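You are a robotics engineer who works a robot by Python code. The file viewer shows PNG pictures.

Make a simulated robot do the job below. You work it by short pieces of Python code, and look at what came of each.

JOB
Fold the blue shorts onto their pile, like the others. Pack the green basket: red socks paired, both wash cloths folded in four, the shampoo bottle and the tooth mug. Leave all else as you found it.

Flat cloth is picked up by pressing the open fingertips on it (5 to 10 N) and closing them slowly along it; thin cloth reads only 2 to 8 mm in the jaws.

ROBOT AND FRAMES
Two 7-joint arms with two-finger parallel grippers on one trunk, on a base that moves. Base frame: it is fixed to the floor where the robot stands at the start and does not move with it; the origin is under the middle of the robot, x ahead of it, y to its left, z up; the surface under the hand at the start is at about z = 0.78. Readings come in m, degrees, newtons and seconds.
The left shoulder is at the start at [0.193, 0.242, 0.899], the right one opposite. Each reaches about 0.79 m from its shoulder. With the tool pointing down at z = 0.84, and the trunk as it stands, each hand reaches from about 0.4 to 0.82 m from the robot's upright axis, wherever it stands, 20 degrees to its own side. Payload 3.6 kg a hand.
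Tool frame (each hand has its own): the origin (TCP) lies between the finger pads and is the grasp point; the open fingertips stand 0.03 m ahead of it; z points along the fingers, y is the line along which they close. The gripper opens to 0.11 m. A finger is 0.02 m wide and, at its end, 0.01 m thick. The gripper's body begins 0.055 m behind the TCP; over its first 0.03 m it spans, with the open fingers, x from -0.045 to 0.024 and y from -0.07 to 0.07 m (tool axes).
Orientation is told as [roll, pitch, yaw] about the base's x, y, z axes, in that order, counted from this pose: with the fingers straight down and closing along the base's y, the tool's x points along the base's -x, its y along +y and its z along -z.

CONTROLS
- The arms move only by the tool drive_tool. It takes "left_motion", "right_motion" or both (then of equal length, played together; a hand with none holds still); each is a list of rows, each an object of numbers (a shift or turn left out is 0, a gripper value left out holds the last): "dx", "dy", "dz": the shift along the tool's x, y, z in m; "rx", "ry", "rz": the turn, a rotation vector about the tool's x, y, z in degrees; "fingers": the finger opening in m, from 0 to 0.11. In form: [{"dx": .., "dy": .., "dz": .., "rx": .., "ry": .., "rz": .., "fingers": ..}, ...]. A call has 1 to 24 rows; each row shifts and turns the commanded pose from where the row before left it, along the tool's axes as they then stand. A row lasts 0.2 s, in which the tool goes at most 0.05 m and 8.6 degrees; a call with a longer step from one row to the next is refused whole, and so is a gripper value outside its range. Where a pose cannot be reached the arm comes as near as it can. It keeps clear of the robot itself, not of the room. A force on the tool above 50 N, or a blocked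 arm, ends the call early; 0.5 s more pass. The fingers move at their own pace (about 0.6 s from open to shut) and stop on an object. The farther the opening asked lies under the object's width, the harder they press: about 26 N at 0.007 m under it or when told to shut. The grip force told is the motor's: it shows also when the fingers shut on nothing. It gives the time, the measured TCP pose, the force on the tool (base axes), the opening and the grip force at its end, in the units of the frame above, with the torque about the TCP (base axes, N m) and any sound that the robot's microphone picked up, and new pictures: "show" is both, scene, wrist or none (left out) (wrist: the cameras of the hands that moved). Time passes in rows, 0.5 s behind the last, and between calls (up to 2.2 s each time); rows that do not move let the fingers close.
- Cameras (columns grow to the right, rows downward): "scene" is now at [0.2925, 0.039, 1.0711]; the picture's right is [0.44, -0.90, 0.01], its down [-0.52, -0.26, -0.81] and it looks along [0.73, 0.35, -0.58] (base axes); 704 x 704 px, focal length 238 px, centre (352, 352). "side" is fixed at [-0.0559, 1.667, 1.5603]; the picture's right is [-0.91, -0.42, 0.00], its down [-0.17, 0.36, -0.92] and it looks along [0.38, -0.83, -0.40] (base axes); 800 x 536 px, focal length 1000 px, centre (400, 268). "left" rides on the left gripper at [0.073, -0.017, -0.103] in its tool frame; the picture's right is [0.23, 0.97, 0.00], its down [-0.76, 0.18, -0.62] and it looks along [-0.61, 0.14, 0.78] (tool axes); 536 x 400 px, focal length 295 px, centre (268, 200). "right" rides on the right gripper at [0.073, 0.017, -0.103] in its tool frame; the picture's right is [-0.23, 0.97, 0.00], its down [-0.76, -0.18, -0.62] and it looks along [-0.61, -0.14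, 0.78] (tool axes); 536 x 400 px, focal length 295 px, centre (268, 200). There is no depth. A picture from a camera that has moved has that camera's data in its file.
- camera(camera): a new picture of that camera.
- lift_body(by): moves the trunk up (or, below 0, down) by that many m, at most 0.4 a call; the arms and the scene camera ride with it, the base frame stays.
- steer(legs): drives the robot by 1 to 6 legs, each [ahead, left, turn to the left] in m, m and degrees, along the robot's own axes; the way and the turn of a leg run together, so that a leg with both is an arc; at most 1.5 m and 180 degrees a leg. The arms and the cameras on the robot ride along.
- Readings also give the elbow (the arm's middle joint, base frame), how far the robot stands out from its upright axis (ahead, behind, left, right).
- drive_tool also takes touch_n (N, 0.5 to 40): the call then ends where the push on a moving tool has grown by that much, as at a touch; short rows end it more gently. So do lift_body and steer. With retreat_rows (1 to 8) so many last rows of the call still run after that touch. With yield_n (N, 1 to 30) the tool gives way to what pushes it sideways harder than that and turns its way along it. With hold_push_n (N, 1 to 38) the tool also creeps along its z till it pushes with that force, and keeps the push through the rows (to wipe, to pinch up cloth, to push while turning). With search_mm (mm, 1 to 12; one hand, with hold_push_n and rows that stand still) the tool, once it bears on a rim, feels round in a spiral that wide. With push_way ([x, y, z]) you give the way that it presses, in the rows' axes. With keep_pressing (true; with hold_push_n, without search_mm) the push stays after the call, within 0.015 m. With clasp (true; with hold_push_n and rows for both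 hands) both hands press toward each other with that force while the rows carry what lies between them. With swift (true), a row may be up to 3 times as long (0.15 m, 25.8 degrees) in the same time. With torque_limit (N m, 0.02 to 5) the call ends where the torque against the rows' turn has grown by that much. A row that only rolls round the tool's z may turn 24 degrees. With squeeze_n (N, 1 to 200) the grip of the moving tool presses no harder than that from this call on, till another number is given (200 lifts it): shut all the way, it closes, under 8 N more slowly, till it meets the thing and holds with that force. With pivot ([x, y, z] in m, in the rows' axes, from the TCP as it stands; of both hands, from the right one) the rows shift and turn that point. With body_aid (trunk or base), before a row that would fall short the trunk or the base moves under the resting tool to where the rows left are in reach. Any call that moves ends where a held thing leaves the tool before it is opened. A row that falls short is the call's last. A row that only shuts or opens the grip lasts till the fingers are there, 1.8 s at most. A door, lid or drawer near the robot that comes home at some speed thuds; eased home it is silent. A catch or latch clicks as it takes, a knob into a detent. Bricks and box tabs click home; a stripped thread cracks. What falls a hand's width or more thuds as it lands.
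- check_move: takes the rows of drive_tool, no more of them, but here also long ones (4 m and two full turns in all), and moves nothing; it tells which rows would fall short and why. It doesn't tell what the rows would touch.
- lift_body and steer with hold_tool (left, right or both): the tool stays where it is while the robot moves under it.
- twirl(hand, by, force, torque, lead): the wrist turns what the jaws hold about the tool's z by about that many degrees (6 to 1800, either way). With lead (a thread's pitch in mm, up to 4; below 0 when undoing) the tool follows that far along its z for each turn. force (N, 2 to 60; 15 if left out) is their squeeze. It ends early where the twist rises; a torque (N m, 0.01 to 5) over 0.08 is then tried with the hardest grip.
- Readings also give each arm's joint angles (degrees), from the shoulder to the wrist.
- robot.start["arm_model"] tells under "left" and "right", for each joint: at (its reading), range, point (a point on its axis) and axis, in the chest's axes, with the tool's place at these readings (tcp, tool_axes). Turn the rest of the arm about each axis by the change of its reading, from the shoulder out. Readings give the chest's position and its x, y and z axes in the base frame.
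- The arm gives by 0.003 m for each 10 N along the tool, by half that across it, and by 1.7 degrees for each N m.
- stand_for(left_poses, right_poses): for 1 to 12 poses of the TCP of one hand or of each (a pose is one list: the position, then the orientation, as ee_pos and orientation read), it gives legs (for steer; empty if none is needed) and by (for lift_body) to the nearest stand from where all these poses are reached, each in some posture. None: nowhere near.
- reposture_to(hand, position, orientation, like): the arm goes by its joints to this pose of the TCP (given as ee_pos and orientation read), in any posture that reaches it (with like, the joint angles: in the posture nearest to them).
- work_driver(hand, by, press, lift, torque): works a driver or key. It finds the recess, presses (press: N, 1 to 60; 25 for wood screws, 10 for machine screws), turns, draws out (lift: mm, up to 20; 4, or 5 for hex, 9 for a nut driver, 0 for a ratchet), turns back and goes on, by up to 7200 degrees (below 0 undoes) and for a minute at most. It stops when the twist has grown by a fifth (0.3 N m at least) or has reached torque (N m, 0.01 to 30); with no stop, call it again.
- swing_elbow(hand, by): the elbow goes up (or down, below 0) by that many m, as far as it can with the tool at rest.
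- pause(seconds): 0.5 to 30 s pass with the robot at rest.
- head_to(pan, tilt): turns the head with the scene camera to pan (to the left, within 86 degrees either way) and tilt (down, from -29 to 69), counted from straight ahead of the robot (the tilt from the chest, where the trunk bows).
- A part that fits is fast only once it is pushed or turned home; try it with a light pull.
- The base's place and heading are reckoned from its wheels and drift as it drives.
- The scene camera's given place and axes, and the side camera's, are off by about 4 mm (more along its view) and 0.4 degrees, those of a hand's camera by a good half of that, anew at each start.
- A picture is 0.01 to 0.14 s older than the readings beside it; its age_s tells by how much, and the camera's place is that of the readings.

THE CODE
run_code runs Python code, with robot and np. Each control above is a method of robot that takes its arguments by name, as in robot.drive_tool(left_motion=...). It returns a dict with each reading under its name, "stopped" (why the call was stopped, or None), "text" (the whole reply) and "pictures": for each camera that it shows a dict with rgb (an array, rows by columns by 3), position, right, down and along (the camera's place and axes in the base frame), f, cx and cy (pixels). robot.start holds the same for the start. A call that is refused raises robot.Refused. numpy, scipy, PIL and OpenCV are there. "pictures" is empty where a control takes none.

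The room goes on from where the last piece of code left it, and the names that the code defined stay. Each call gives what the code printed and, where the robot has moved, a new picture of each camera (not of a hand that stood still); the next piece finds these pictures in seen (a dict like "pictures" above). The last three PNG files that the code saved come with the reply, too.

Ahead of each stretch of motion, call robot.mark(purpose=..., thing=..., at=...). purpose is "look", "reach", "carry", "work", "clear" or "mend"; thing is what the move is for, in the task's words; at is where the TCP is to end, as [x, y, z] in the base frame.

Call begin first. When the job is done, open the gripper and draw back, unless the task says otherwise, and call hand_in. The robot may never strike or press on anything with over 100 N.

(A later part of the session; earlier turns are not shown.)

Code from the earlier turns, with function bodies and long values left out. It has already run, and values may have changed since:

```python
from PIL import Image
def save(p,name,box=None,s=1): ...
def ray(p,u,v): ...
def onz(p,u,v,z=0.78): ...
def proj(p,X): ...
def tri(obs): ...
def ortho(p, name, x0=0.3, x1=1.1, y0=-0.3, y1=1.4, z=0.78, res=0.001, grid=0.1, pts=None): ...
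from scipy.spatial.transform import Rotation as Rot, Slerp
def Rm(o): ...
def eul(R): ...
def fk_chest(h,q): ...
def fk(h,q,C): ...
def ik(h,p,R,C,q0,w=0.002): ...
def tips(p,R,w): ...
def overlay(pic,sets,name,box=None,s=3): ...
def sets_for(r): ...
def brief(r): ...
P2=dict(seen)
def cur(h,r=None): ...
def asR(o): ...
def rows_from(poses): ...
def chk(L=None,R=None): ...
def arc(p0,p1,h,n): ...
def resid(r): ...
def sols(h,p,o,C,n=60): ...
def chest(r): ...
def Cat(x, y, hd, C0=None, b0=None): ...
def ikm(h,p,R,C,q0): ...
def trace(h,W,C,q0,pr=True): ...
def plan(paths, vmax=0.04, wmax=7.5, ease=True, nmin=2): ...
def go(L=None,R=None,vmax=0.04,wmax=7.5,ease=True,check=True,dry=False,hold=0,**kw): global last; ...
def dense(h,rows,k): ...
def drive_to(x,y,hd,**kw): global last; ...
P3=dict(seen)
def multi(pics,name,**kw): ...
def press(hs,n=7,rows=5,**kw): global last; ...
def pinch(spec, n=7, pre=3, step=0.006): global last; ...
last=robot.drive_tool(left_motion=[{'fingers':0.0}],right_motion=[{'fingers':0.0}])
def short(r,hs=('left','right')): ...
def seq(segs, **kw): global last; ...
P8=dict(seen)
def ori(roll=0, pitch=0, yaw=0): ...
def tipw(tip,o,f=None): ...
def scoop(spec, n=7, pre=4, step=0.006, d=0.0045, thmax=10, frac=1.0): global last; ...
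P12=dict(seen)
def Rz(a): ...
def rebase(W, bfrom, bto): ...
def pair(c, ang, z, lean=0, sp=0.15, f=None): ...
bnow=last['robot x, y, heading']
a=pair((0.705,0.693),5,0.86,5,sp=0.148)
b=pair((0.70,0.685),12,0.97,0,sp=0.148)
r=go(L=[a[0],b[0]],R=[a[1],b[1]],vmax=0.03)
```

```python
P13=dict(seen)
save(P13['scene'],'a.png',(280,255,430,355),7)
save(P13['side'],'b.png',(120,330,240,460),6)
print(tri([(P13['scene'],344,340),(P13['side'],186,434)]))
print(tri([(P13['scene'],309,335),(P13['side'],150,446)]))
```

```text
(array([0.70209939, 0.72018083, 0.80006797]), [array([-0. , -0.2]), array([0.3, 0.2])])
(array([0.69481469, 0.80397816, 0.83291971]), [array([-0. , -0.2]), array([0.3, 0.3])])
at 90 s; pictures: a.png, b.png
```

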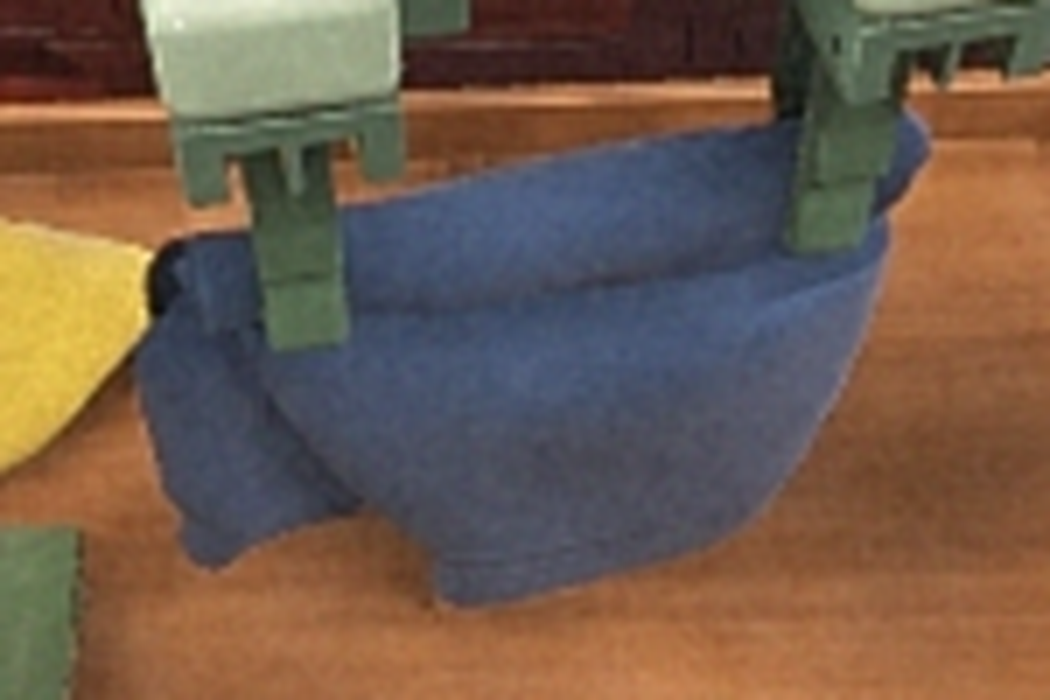

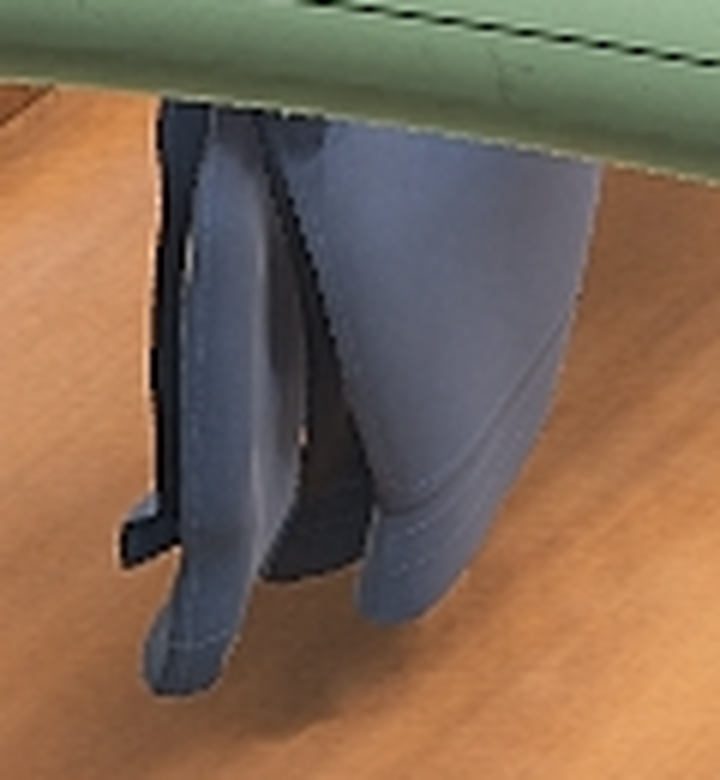

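```python
bfin=(0.18,0.78,24);bnow=last['robot x, y, heading']
s=pair((0.626,0.875),93.7,0.995,0,sp=0.145)
l=rebase([s[0]],bfin,bnow)[0];rr=rebase([s[1]],bfin,bnow)[0]
m1=pair((0.68,0.66),30,0.99,0,sp=0.145);m2=pair((0.655,0.63),50,0.995,0,sp=0.145)
robot.mark(purpose="carry",thing="blue shorts",at=[float(x) for x in s[0][0]])
r=go(L=[m1[0],m2[0],l],R=[m1[1],m2[1],rr],vmax=0.03,wmax=6)
if r: r=drive_to(*bfin)
```

```text
t=92.8 stop=None 
  left p=[0.5716, 0.6276, 1.0247] o=[0.5, -0.1, -20.5] F=[6.5, -2.6, -0.8] w=0.0119 gf=21.7 q=[120, 0, -99, 98, 137, -95, 104]
  right p=[0.7038, 0.5759, 1.0253] o=[0.2, -0.2, 159.2] F=[-6.8, 2.6, -1.2] w=0.0094 gf=19.3 q=[92, 27, -68, 94, 137, -139, -42]
  >> left joints allow a turn about the tool's z of: [320.0, -100.0]
  >> right joints allow a turn about the tool's z of: [270.0, -150.0]
t=94.8 stop=None 
  left p=[0.5568, 0.8759, 1.0245] o=[0.4, 0.0, 4.5] F=[6.8, 0.5, -0.7] w=0.0115 gf=20.7 q=[120, -1, -99, 98, 137, -95, 104]
  right p=[0.6984, 0.8846, 1.0247] o=[0.2, -0.2, -175.7] F=[-6.9, -0.5, -1.1] w=0.0090 gf=18.4 q=[92, 28, -68, 95, 137, -139, -42]
  base [0.1796, 0.7821, 24.6]
at 95 s; pictures: scene, right, left, side
```

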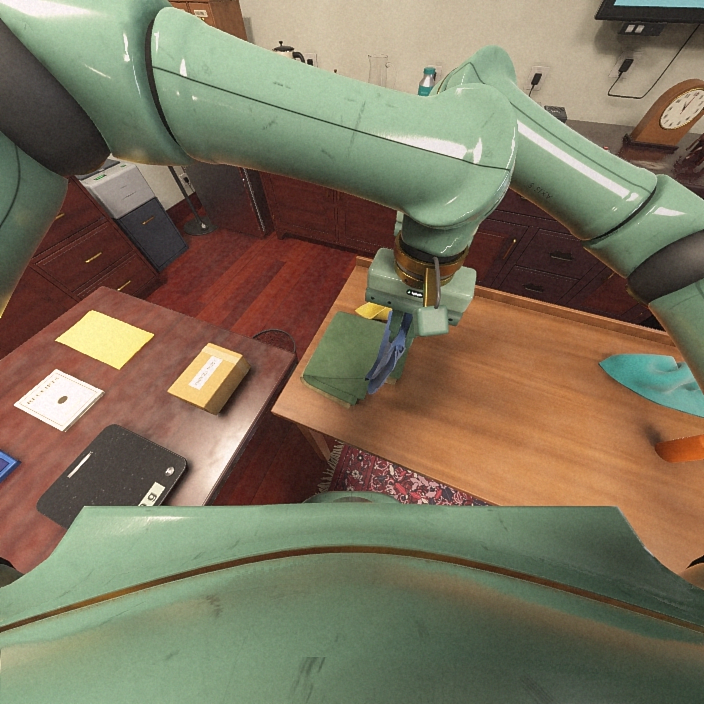

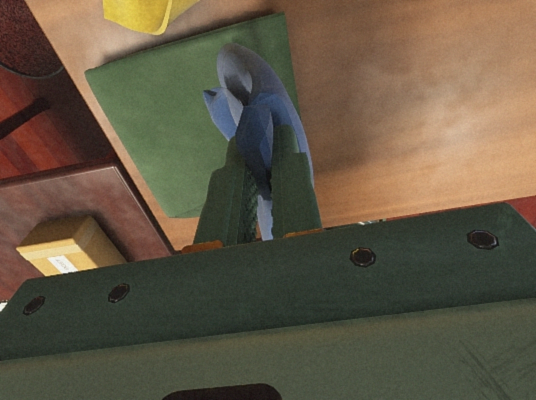

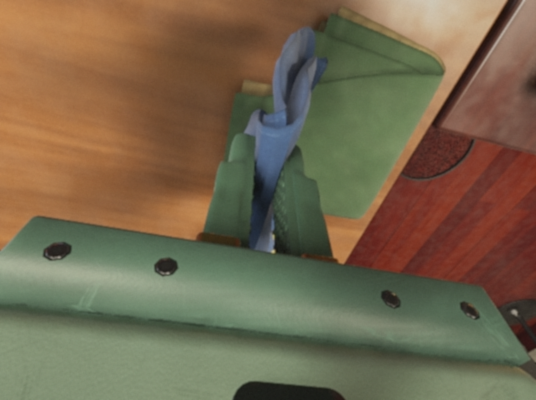

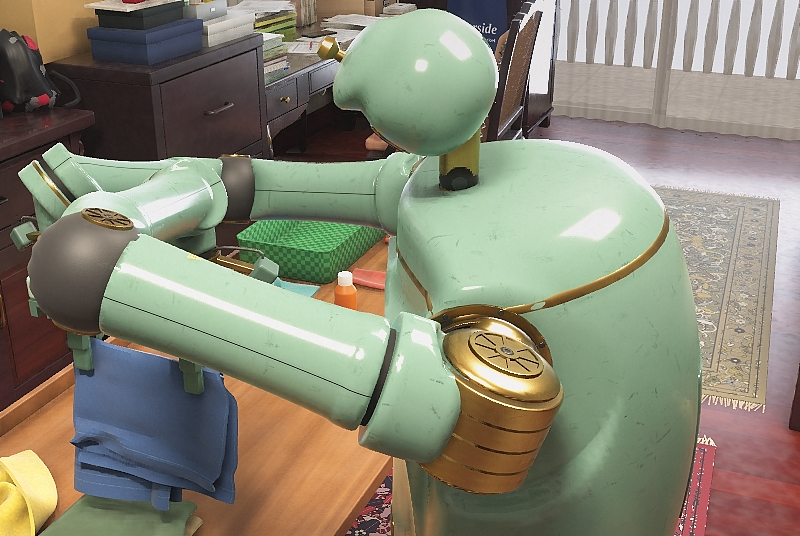

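```python
P14=dict(seen)
save(P14['side'],'a.png',(40,330,260,536),5)
multi([P14['scene'],P14['right'],P14['left']],'b.png',x0=0.45,x1=0.80,y0=0.80,y1=1.12,res=0.00065,grid=0.05,z=0.807)
```

```text
at 95 s; pictures: a.png, b.png
```

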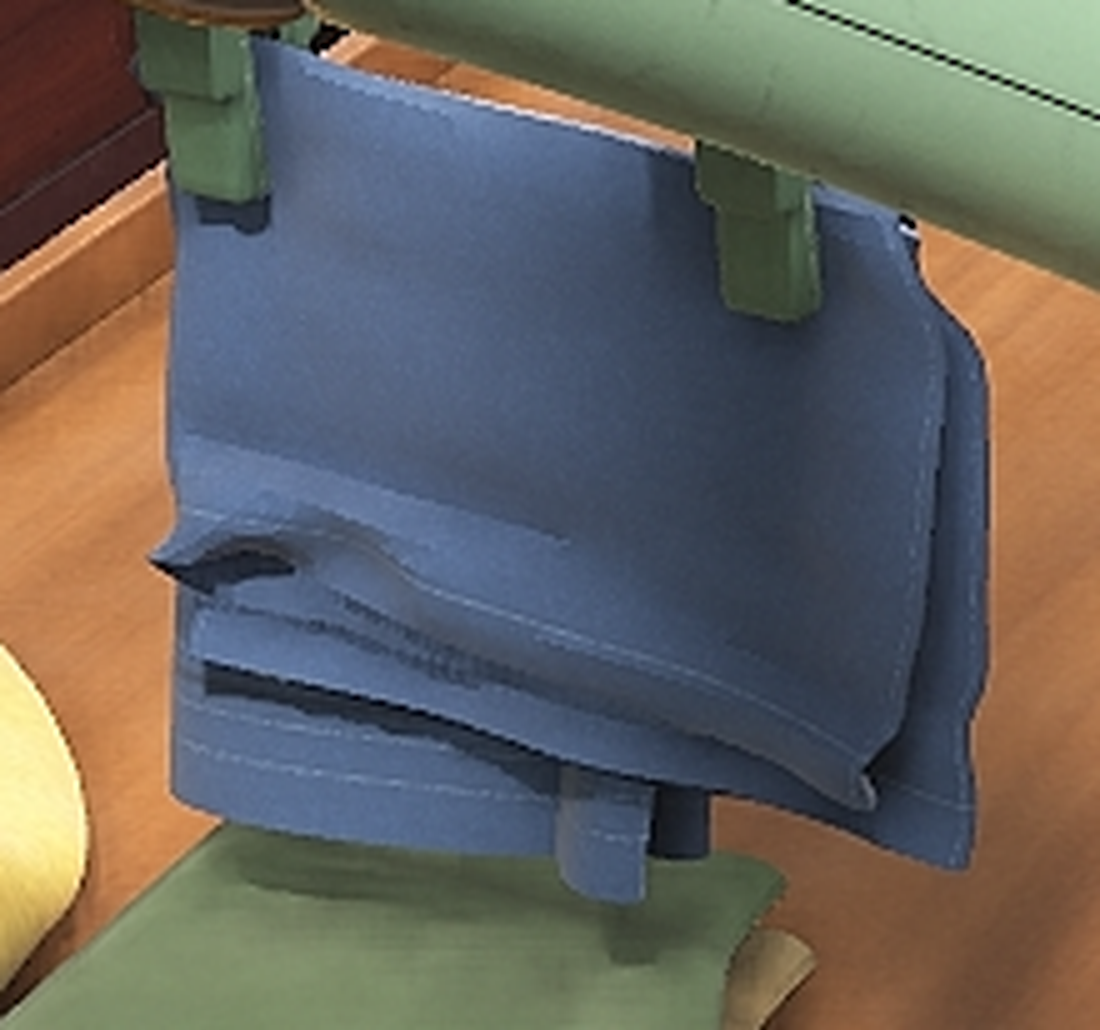

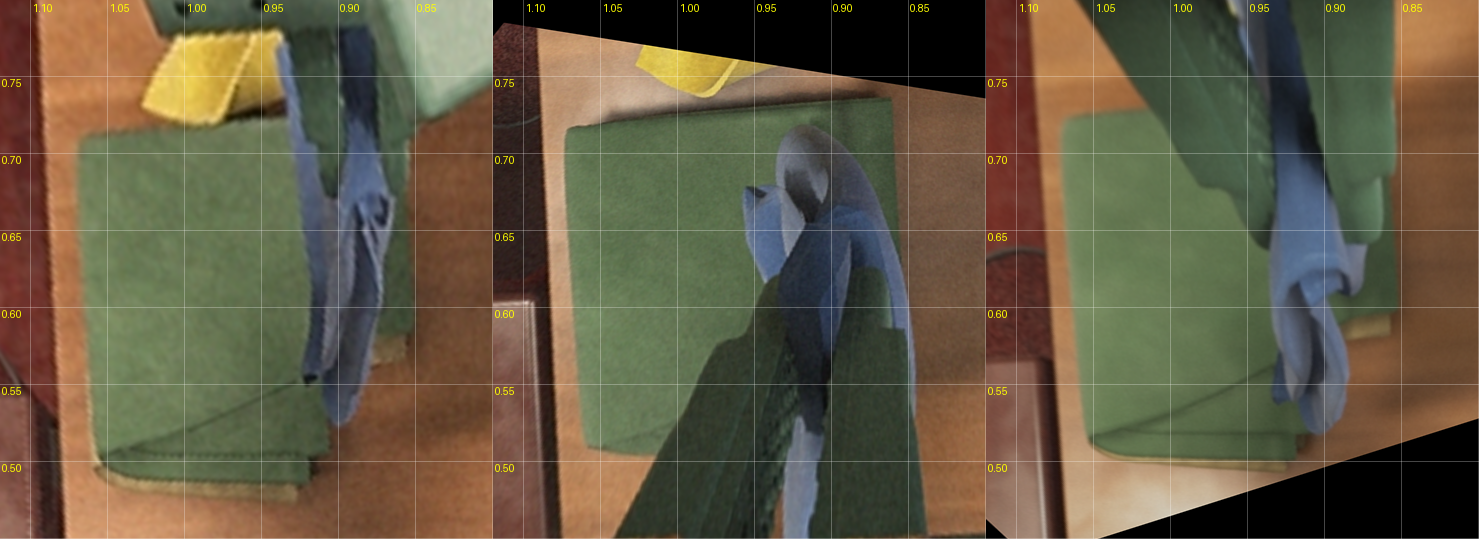

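```python
robot.mark(purpose="carry",thing="blue shorts",at=[0.545,1.025,0.86])
sp=0.136
st=[pair((0.632,0.860),93.7,0.975,0,sp),pair((0.630,0.90),93.7,0.948,-5,sp),pair((0.627,0.95),93.7,0.905,-10,sp),pair((0.624,1.0),93.7,0.858,-14,sp),pair((0.622,1.022),93.7,0.833,-15,sp)]
r=go(L=[s[0] for s in st],R=[s[1] for s in st],vmax=0.02)
```

```text
t=98.7 stop=None 
  left p=[0.5534, 1.025, 0.8624] o=[-15.3, 0.1, 3.6] F=[-0.8, 0.2, 0.3] w=0.0115 gf=20.5 q=[92, 30, -101, 105, 110, -77, 74]
  right p=[0.6889, 1.0327, 0.8633] o=[14.6, 0.2, -176.5] F=[0.1, 0.1, 0.2] w=0.0090 gf=18.3 q=[82, -16, -71, 33, 99, -125, -69]
  >> left joints allow a turn about the tool's z of: [260.0, -130.0]
  >> right joints allow a turn about the tool's z of: [240.0, -100.0]
at 99 s; pictures: scene, right, left, side
```

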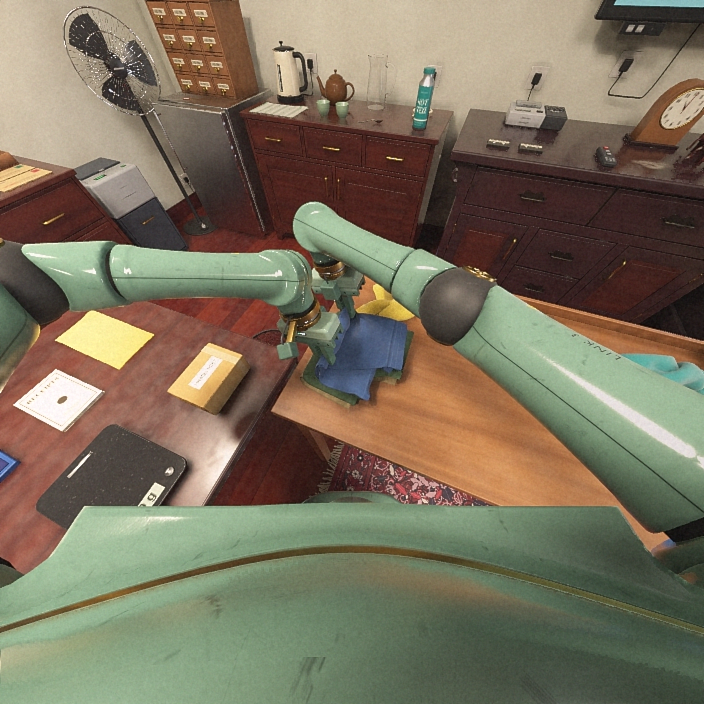

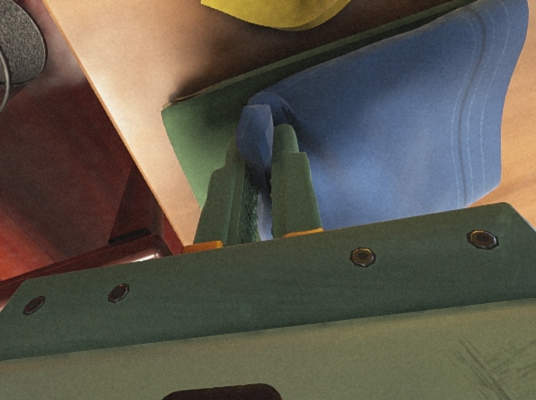

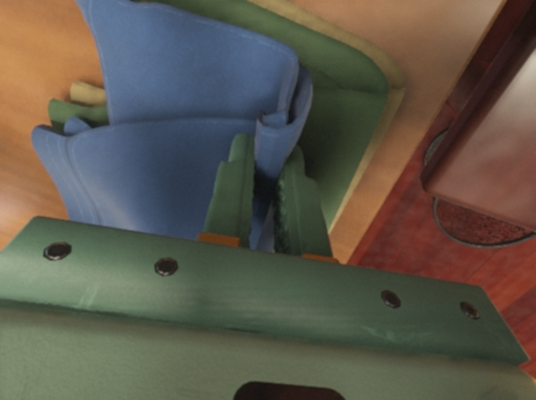

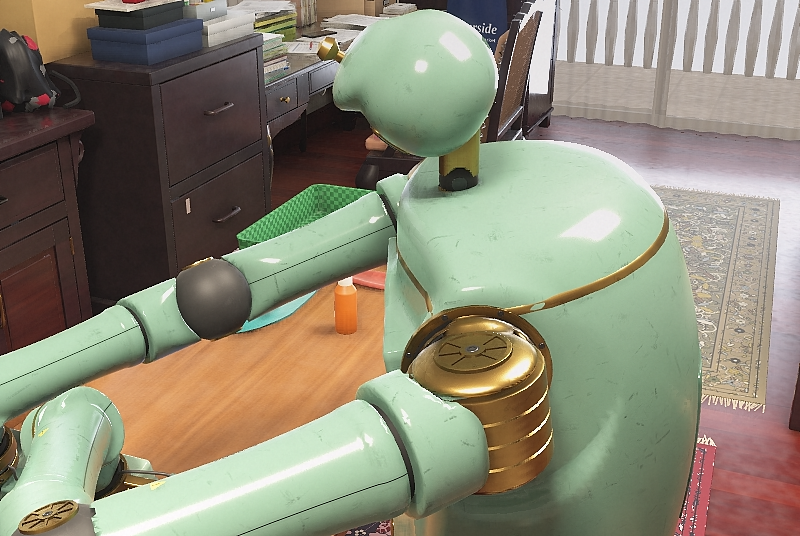

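```python
P15=dict(seen)
pile=[(0.729,0.857),(0.714,1.07),(0.505,1.058),(0.588,0.853),(0.50,0.915)]
multi([P15['scene'],P15['right'],P15['left']],'b.png',x0=0.45,x1=0.80,y0=0.80,y1=1.12,res=0.00065,grid=0.05,z=0.818,pts=pile)
save(P15['scene'],'a.png',(280,280,440,420),6)
```

```text
at 99 s; pictures: b.png, a.png
```

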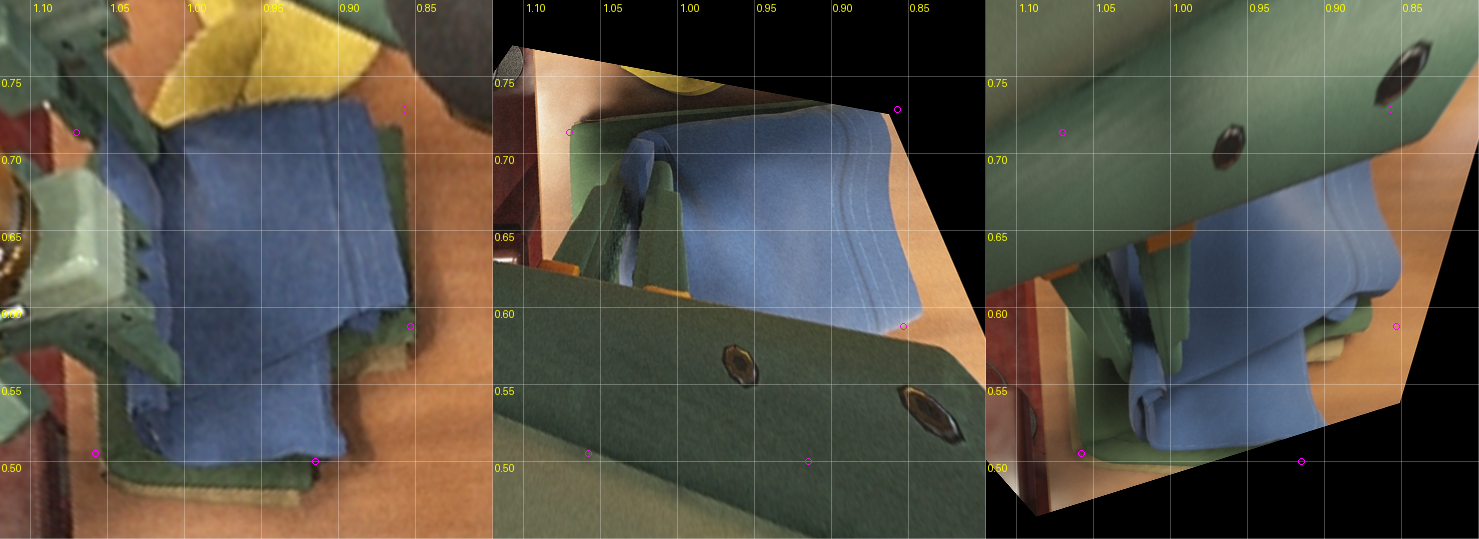

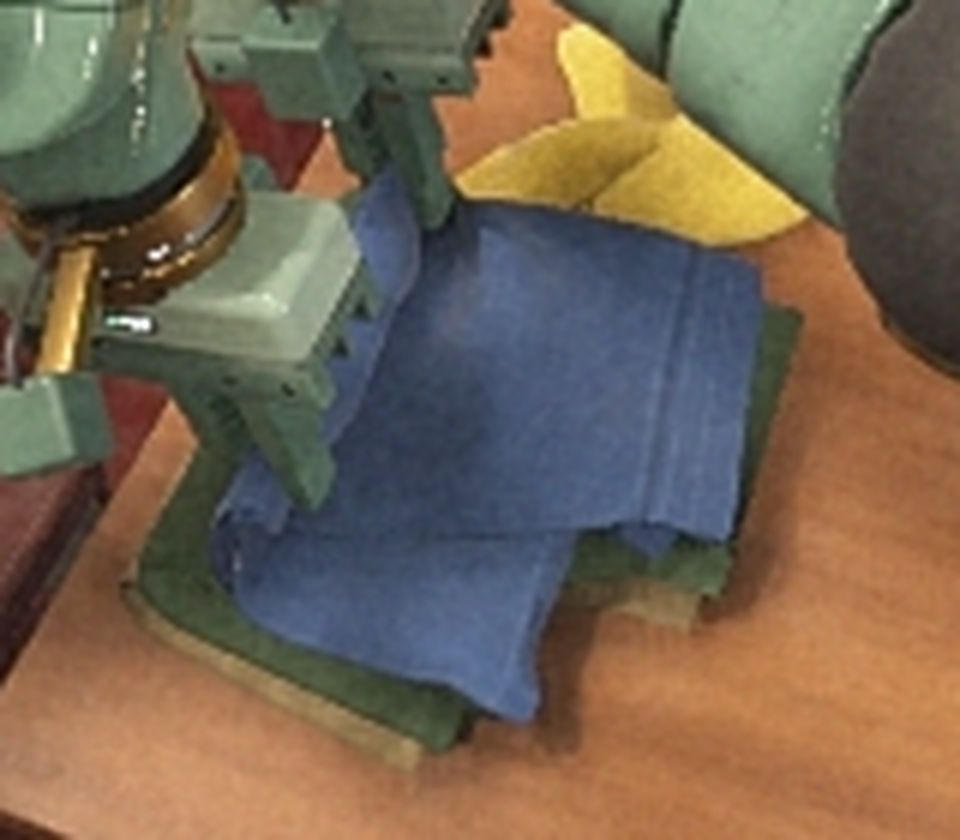

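```python
robot.mark(purpose="clear",thing="blue shorts",at=[0.55,1.05,0.94])
st=[(3,pair((0.621,1.034),93.7,0.829,-8,sp,0.034)),(4,pair((0.619,1.075),93.7,0.826,5,sp,0.034)),(2,pair((0.619,1.08),93.7,0.865,8,sp,0.034)),(2,pair((0.62,1.04),90,0.91,8,0.16,0.034))]
r=seq([(n,{'left':s[0],'right':s[1]}) for n,s in st])
```

```text
t=101.4 stop=None 
  left p=[0.5402, 1.0357, 0.9391] o=[8.5, -0.1, 0.1] F=[0.3, -0.4, -0.3] w=0.0335 gf=0.1 q=[112, 21, -109, 111, 120, -96, 94]
  right p=[0.7007, 1.0361, 0.9388] o=[-7.8, 0.0, -179.7] F=[-0.2, -0.1, -0.2] w=0.0342 gf=0.0 q=[82, 3, -63, 66, 103, -119, -60]
  >> left joints allow a turn about the tool's z of: [300.0, -110.0]
  >> right joints allow a turn about the tool's z of: [240.0, -110.0]
at 101 s; pictures: scene, right, left, side
```

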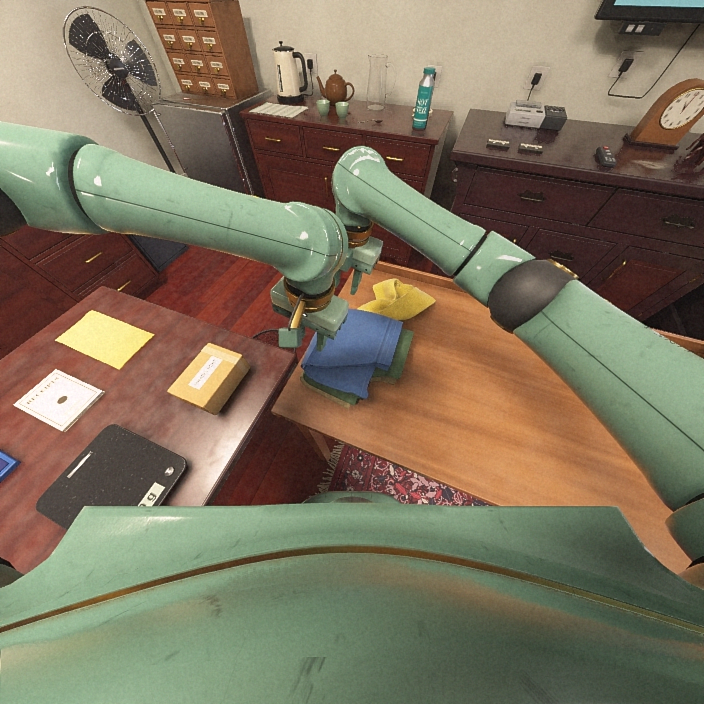

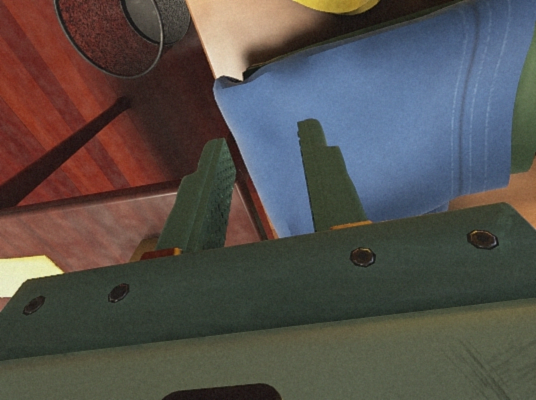

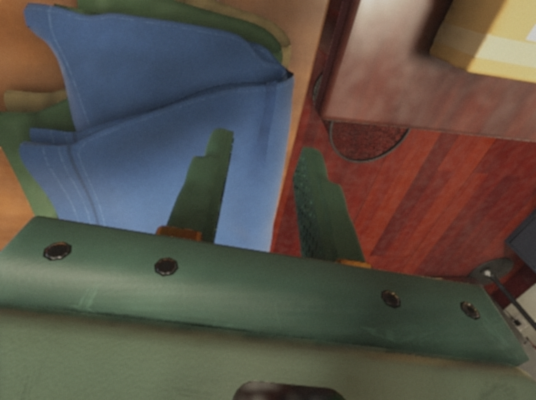

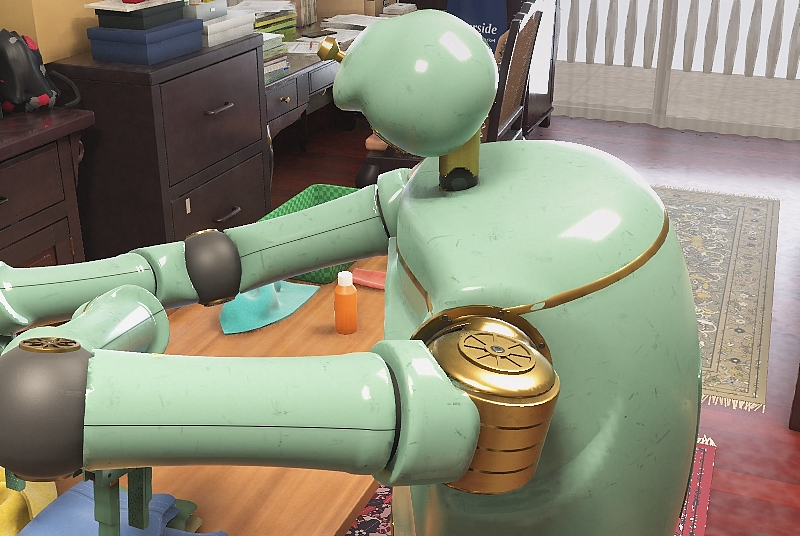

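```python
P16=dict(seen)
multi([P16['scene'],P16['right'],P16['left']],'b.png',x0=0.45,x1=0.80,y0=0.80,y1=1.12,res=0.00065,grid=0.05,z=0.822,pts=pile)
save(P16['scene'],'a.png',(280,265,450,420),6)
save(P16['left'],'c.png',(0,0,340,260),3)
```

```text
at 101 s; pictures: b.png, a.png, c.png
```

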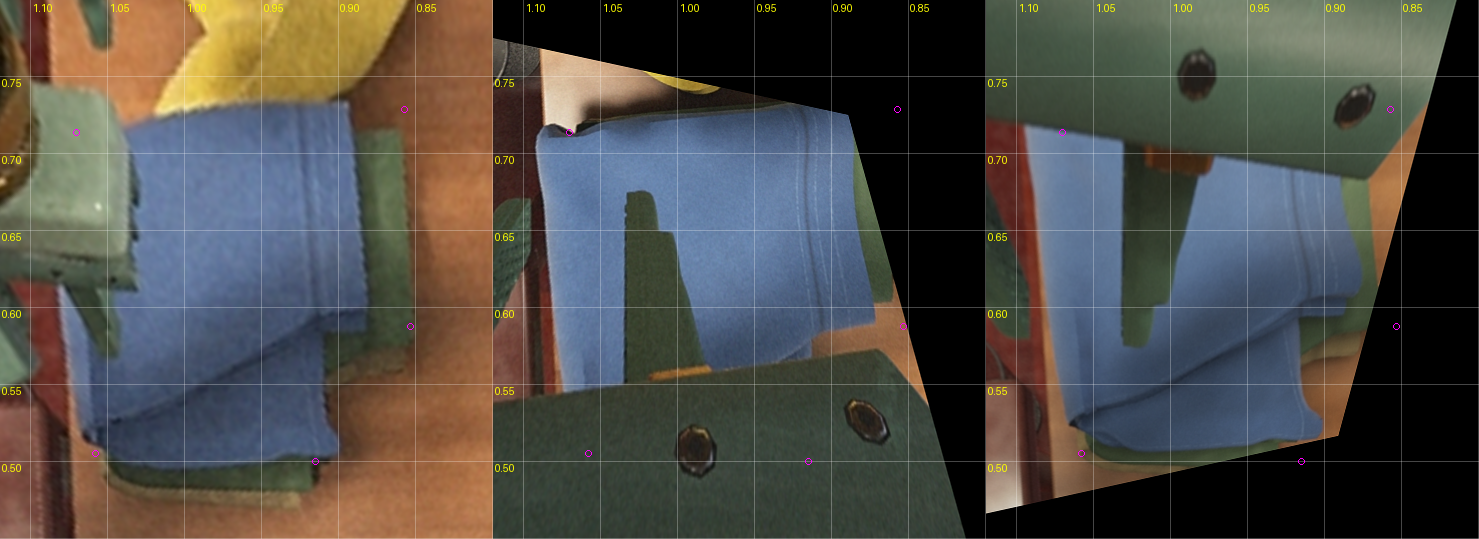

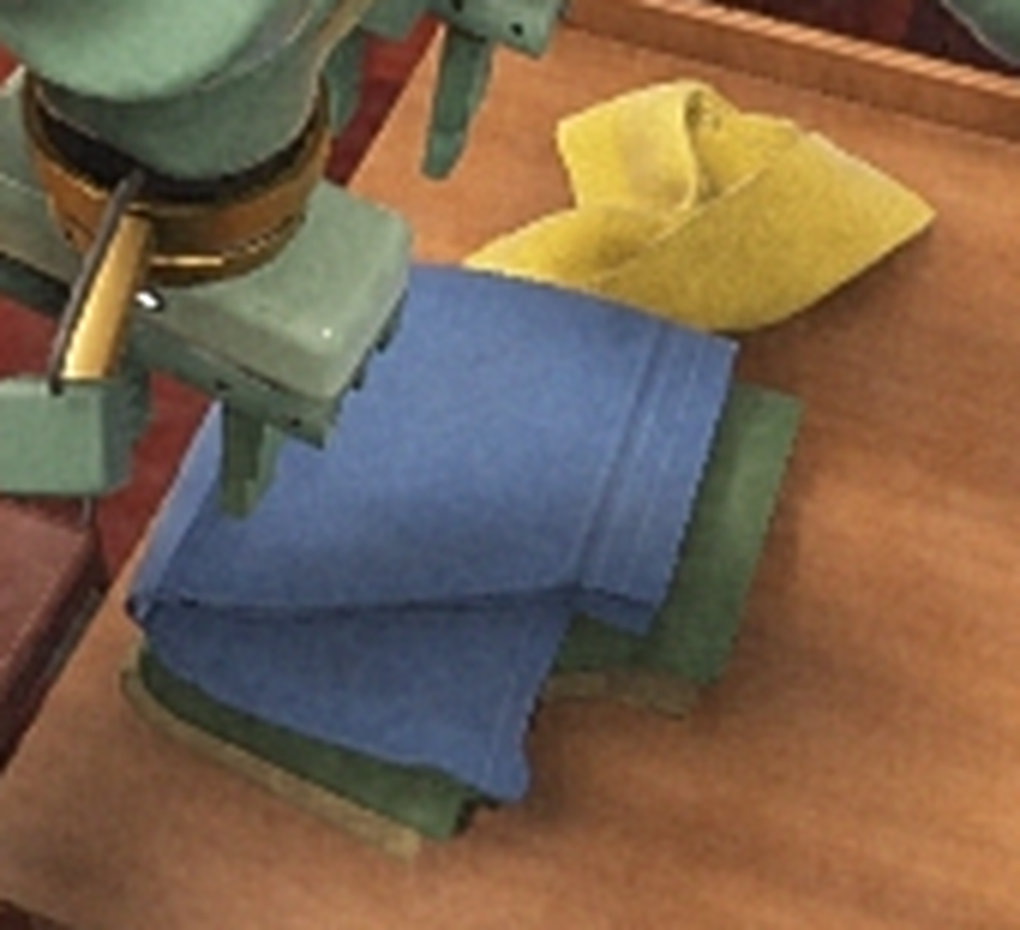

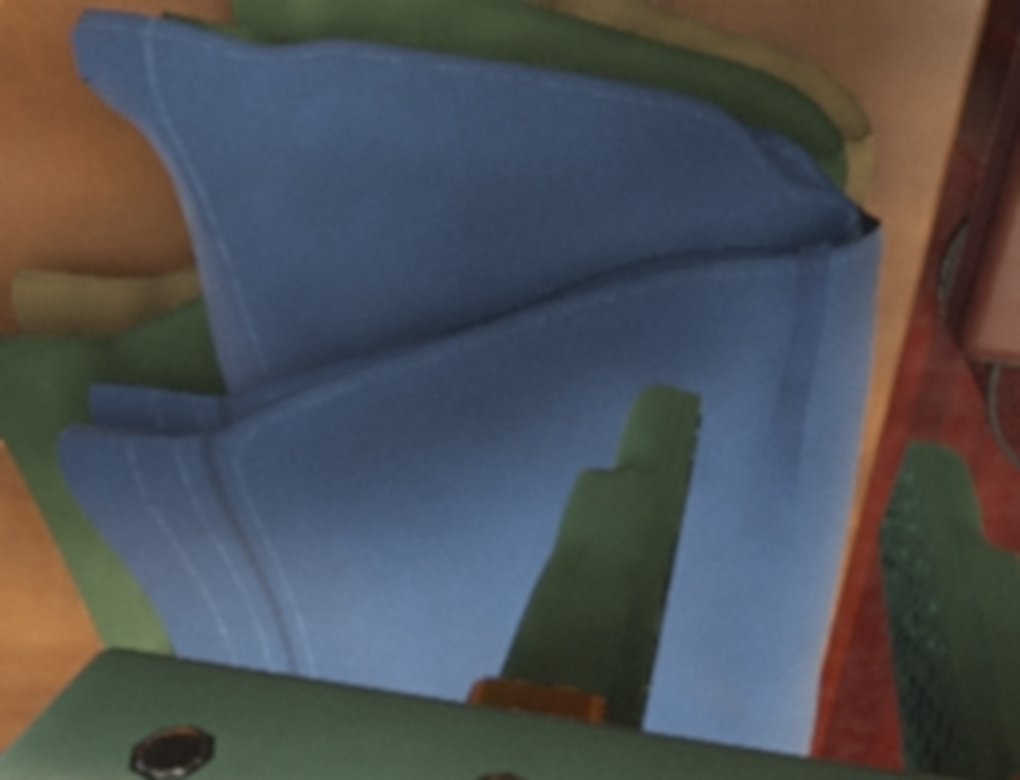

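```python
def tile(items,name,H=600):
    ims=[]
    for p,box in items:
        im=Image.fromarray(p['rgb']).crop(box);s=H/im.height;ims.append(im.resize((int(im.width*s),H),Image.LANCZOS))
    out=Image.new('RGB',(sum(i.width for i in ims),H));x=0
    for i in ims: out.paste(i,(x,0));x+=i.width
    out.save(name)
tile([(P2['right'],(400,0,536,136)),(P2['left'],(120,130,220,220))],'a.png',700)
tile([(P16['scene'],(350,265,445,335)),(P12['side'],(0,440,80,536))],'b.png',650)
tile([(P8['scene'],(220,272,315,340)),(P3['scene'],(158,282,258,352))],'c.png',550)
```

```text
at 101 s; pictures: a.png, b.png, c.png
```

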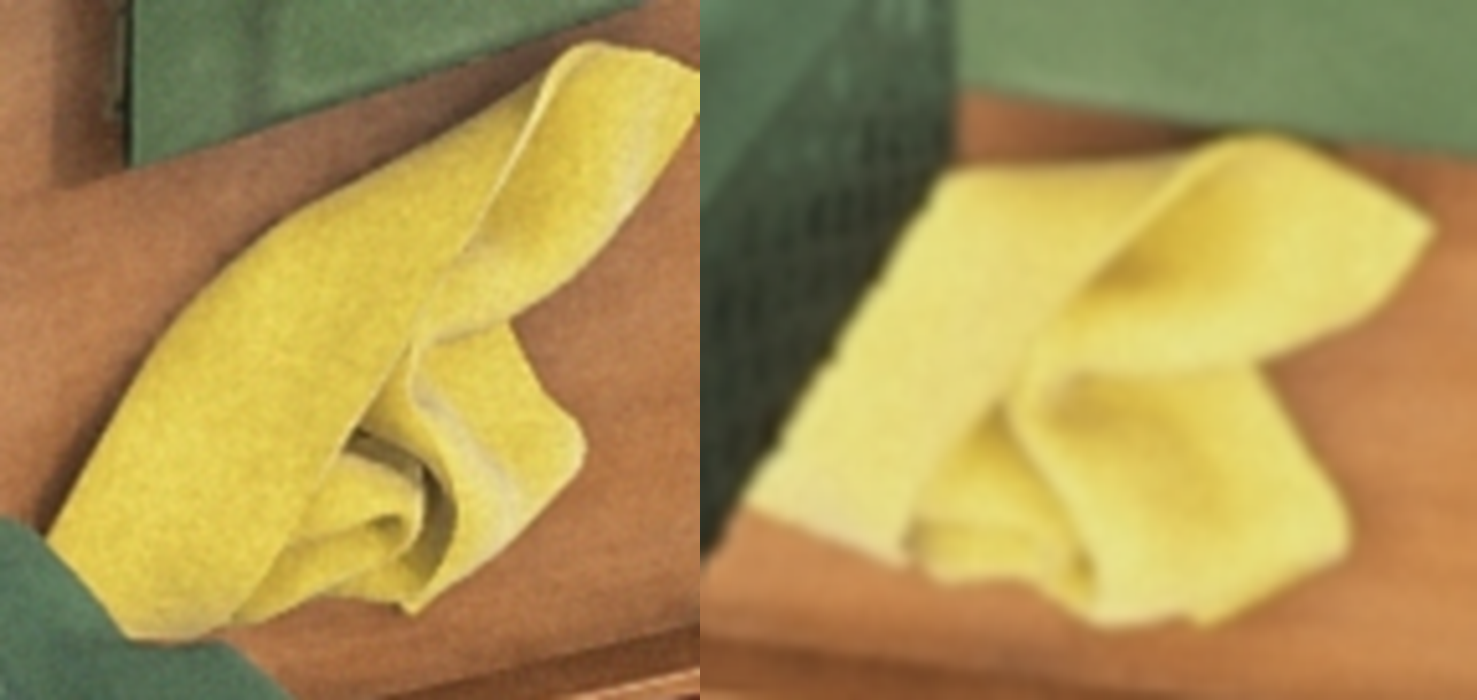

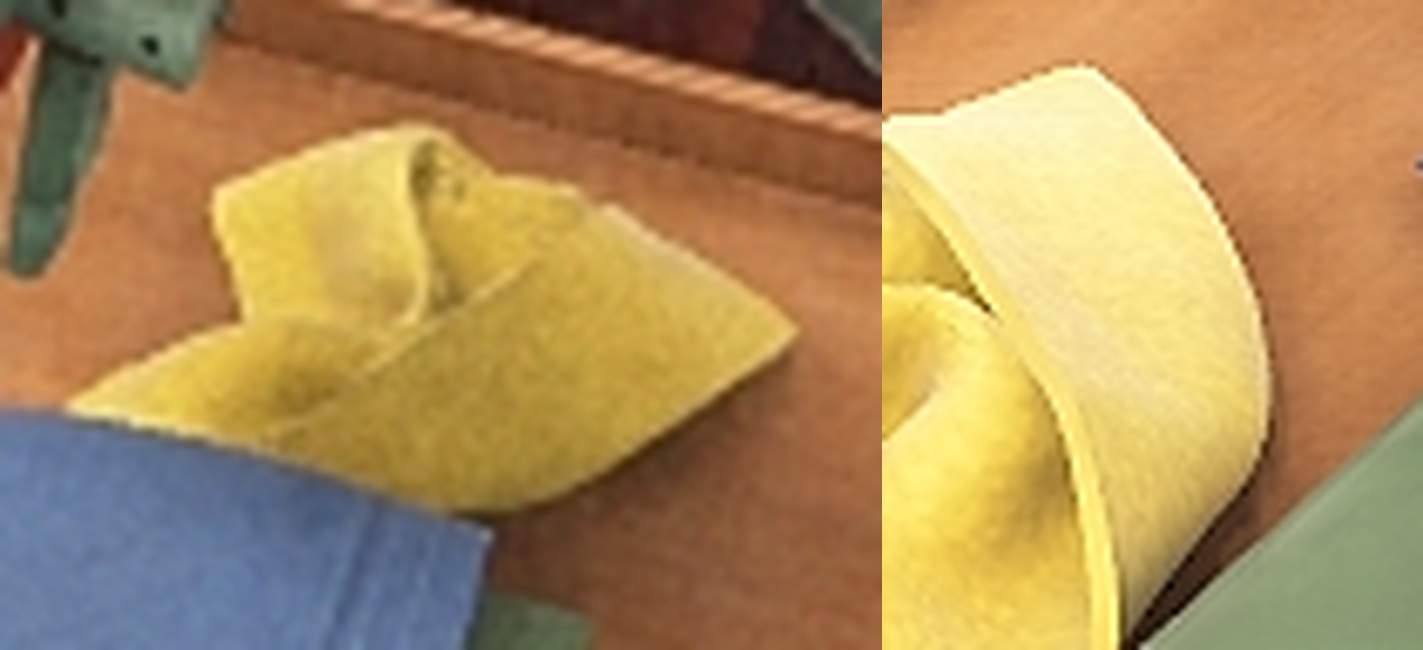

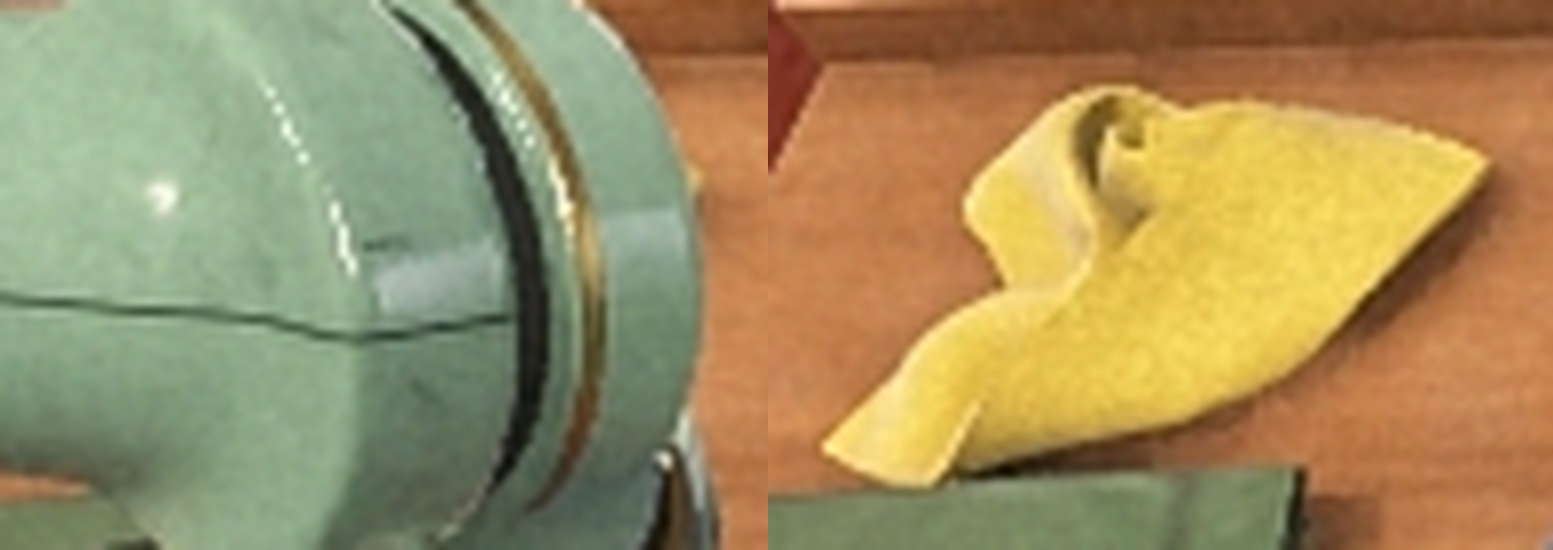

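```python
def px(box,H,u,v,x0=0): 
    s=H/(box[3]-box[1]);return box[0]+(u-x0)/s,box[1]+v/s
bR=(400,0,536,136);bL=(120,130,220,220);bS=(350,265,445,335);bT=(158,282,258,352)
print('C1',tri([(P2['left'],*px(bL,700,1435,228,700)),(P16['scene'],*px(bS,650,68,403)),(P3['scene'],*px(bT,550,823,447,746+22))]))
print('C2',tri([(P2['left'],*px(bL,700,903,562,700)),(P16['scene'],*px(bS,650,605,205)),(P2['right'],*px(bR,700,228,627))]))
print('C3',tri([(P2['left'],*px(bL,700,1200,625,700)),(P2['right'],*px(bR,700,413,613))]))
print('tipR',tri([(P16['scene'],*px(bS,650,798,328)),(P3['scene'],*px(bT,550,1490,160,768)),(P12['side'],*px((0,440,80,536),650,1085,67,882))]))
def lean(dirdeg,ang,yaw):
    # hand turned by yaw about the vertical, fingers leaning by ang toward the heading dirdeg
    ax=np.array([np.sin(np.radians(dirdeg)),-np.cos(np.radians(dirdeg)),0])
    return Rot.from_rotvec(ax*np.radians(ang)).as_matrix()@Rm([0,0,yaw])
print(lean(0,20,0)[:,2],lean(90,20,0)[:,2])
robot.mark(purpose="reach",thing="yellow wash cloth",at=[0.69,1.02,0.96])
r=go(L=[([0.58,1.04,0.96],lean(0,8,0),0.034),([0.68,1.03,0.96],lean(0,18,0),0.04)],R=[([0.76,0.91,0.97],lean(30,10,105),0.034),([0.81,0.84,0.96],lean(30,18,30),0.04)],wmax=8.2)
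```

```text
C1 (array([0.75079842, 1.02854077, 0.79377253]), [array([ 0.4, -0.8]), array([0.2, 0.4]), array([-0.2, -1. ])])
C2 (array([0.87461509, 0.89785728, 0.82122025]), [array([ 1.8, -0.4]), array([ 2. , -0.2]), array([ 1.3, -0.7])])
C3 (array([0.90124048, 0.97251657, 0.79827669]), [array([-0.1, -0.8]), array([0.6, 0.8])])
tipR (array([0.87524952, 0.83459971, 0.79412068]), [array([ 0.3, -0. ]), array([-0.3, -0.5]), array([0.6, 1. ])])
[ 0.34202014  0.         -0.93969262] [ 2.09426937e-17  3.42020143e-01 -9.39692621e-01]
t=106.3 stop=None 
  left p=[0.6797, 1.0299, 0.9606] o=[-0.2, -17.8, 0.0] F=[-0.2, 1.0, -0.1] w=0.0385 gf=0.1 q=[103, 17, -97, 90, 104, -86, 76]
  right p=[0.8094, 0.84, 0.9611] o=[-0.2, -17.7, 29.7] F=[-0.4, 0.0, 0.1] w=0.0392 gf=0.0 q=[87, 40, -75, 93, 100, -102, 78]
  >> left joints allow a turn about the tool's z of: [250.0, -100.0]
  >> right joints allow a turn about the tool's z of: [90.0, -250.0]
at 106 s; pictures: scene, right, left, side
```

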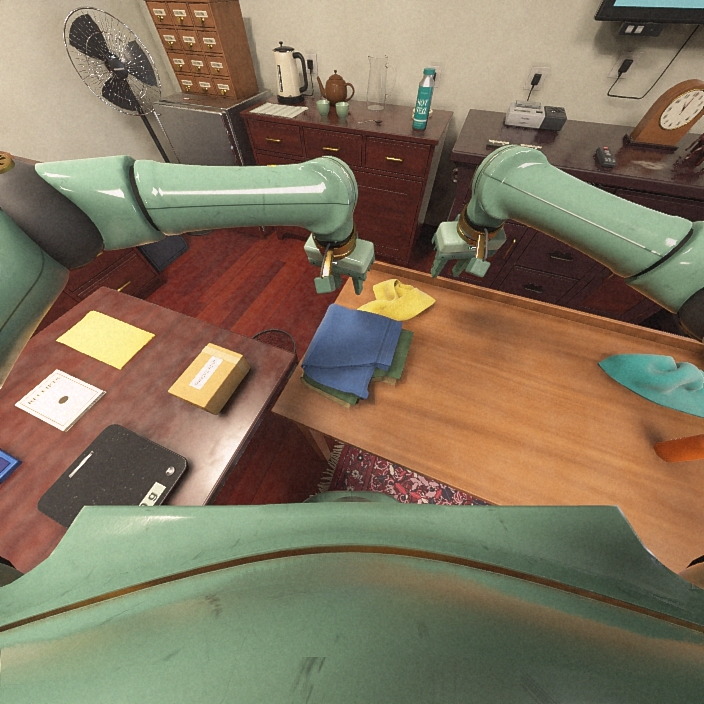

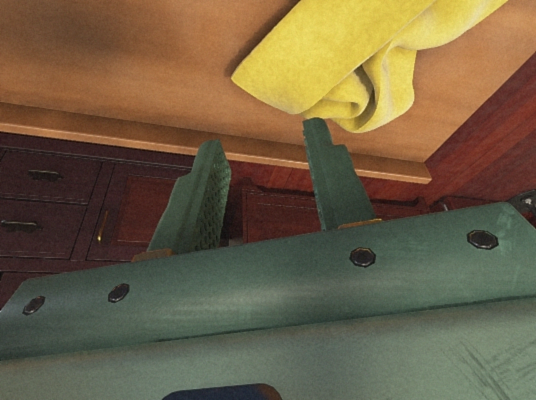

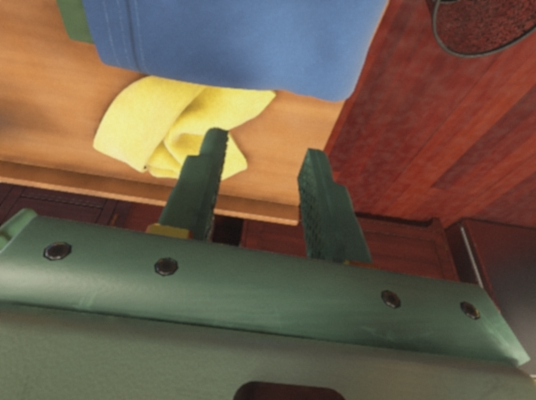

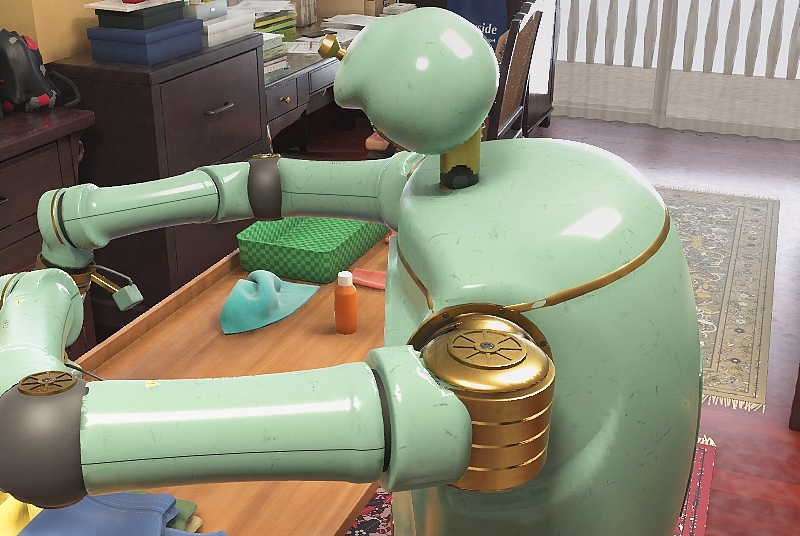

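```python
P17=dict(seen)
save(P17['right'],'a.png',(215,0,515,150),4.8)
save(P17['left'],'b.png',(80,60,290,190),6)
```

```text
at 106 s; pictures: a.png, b.png
```

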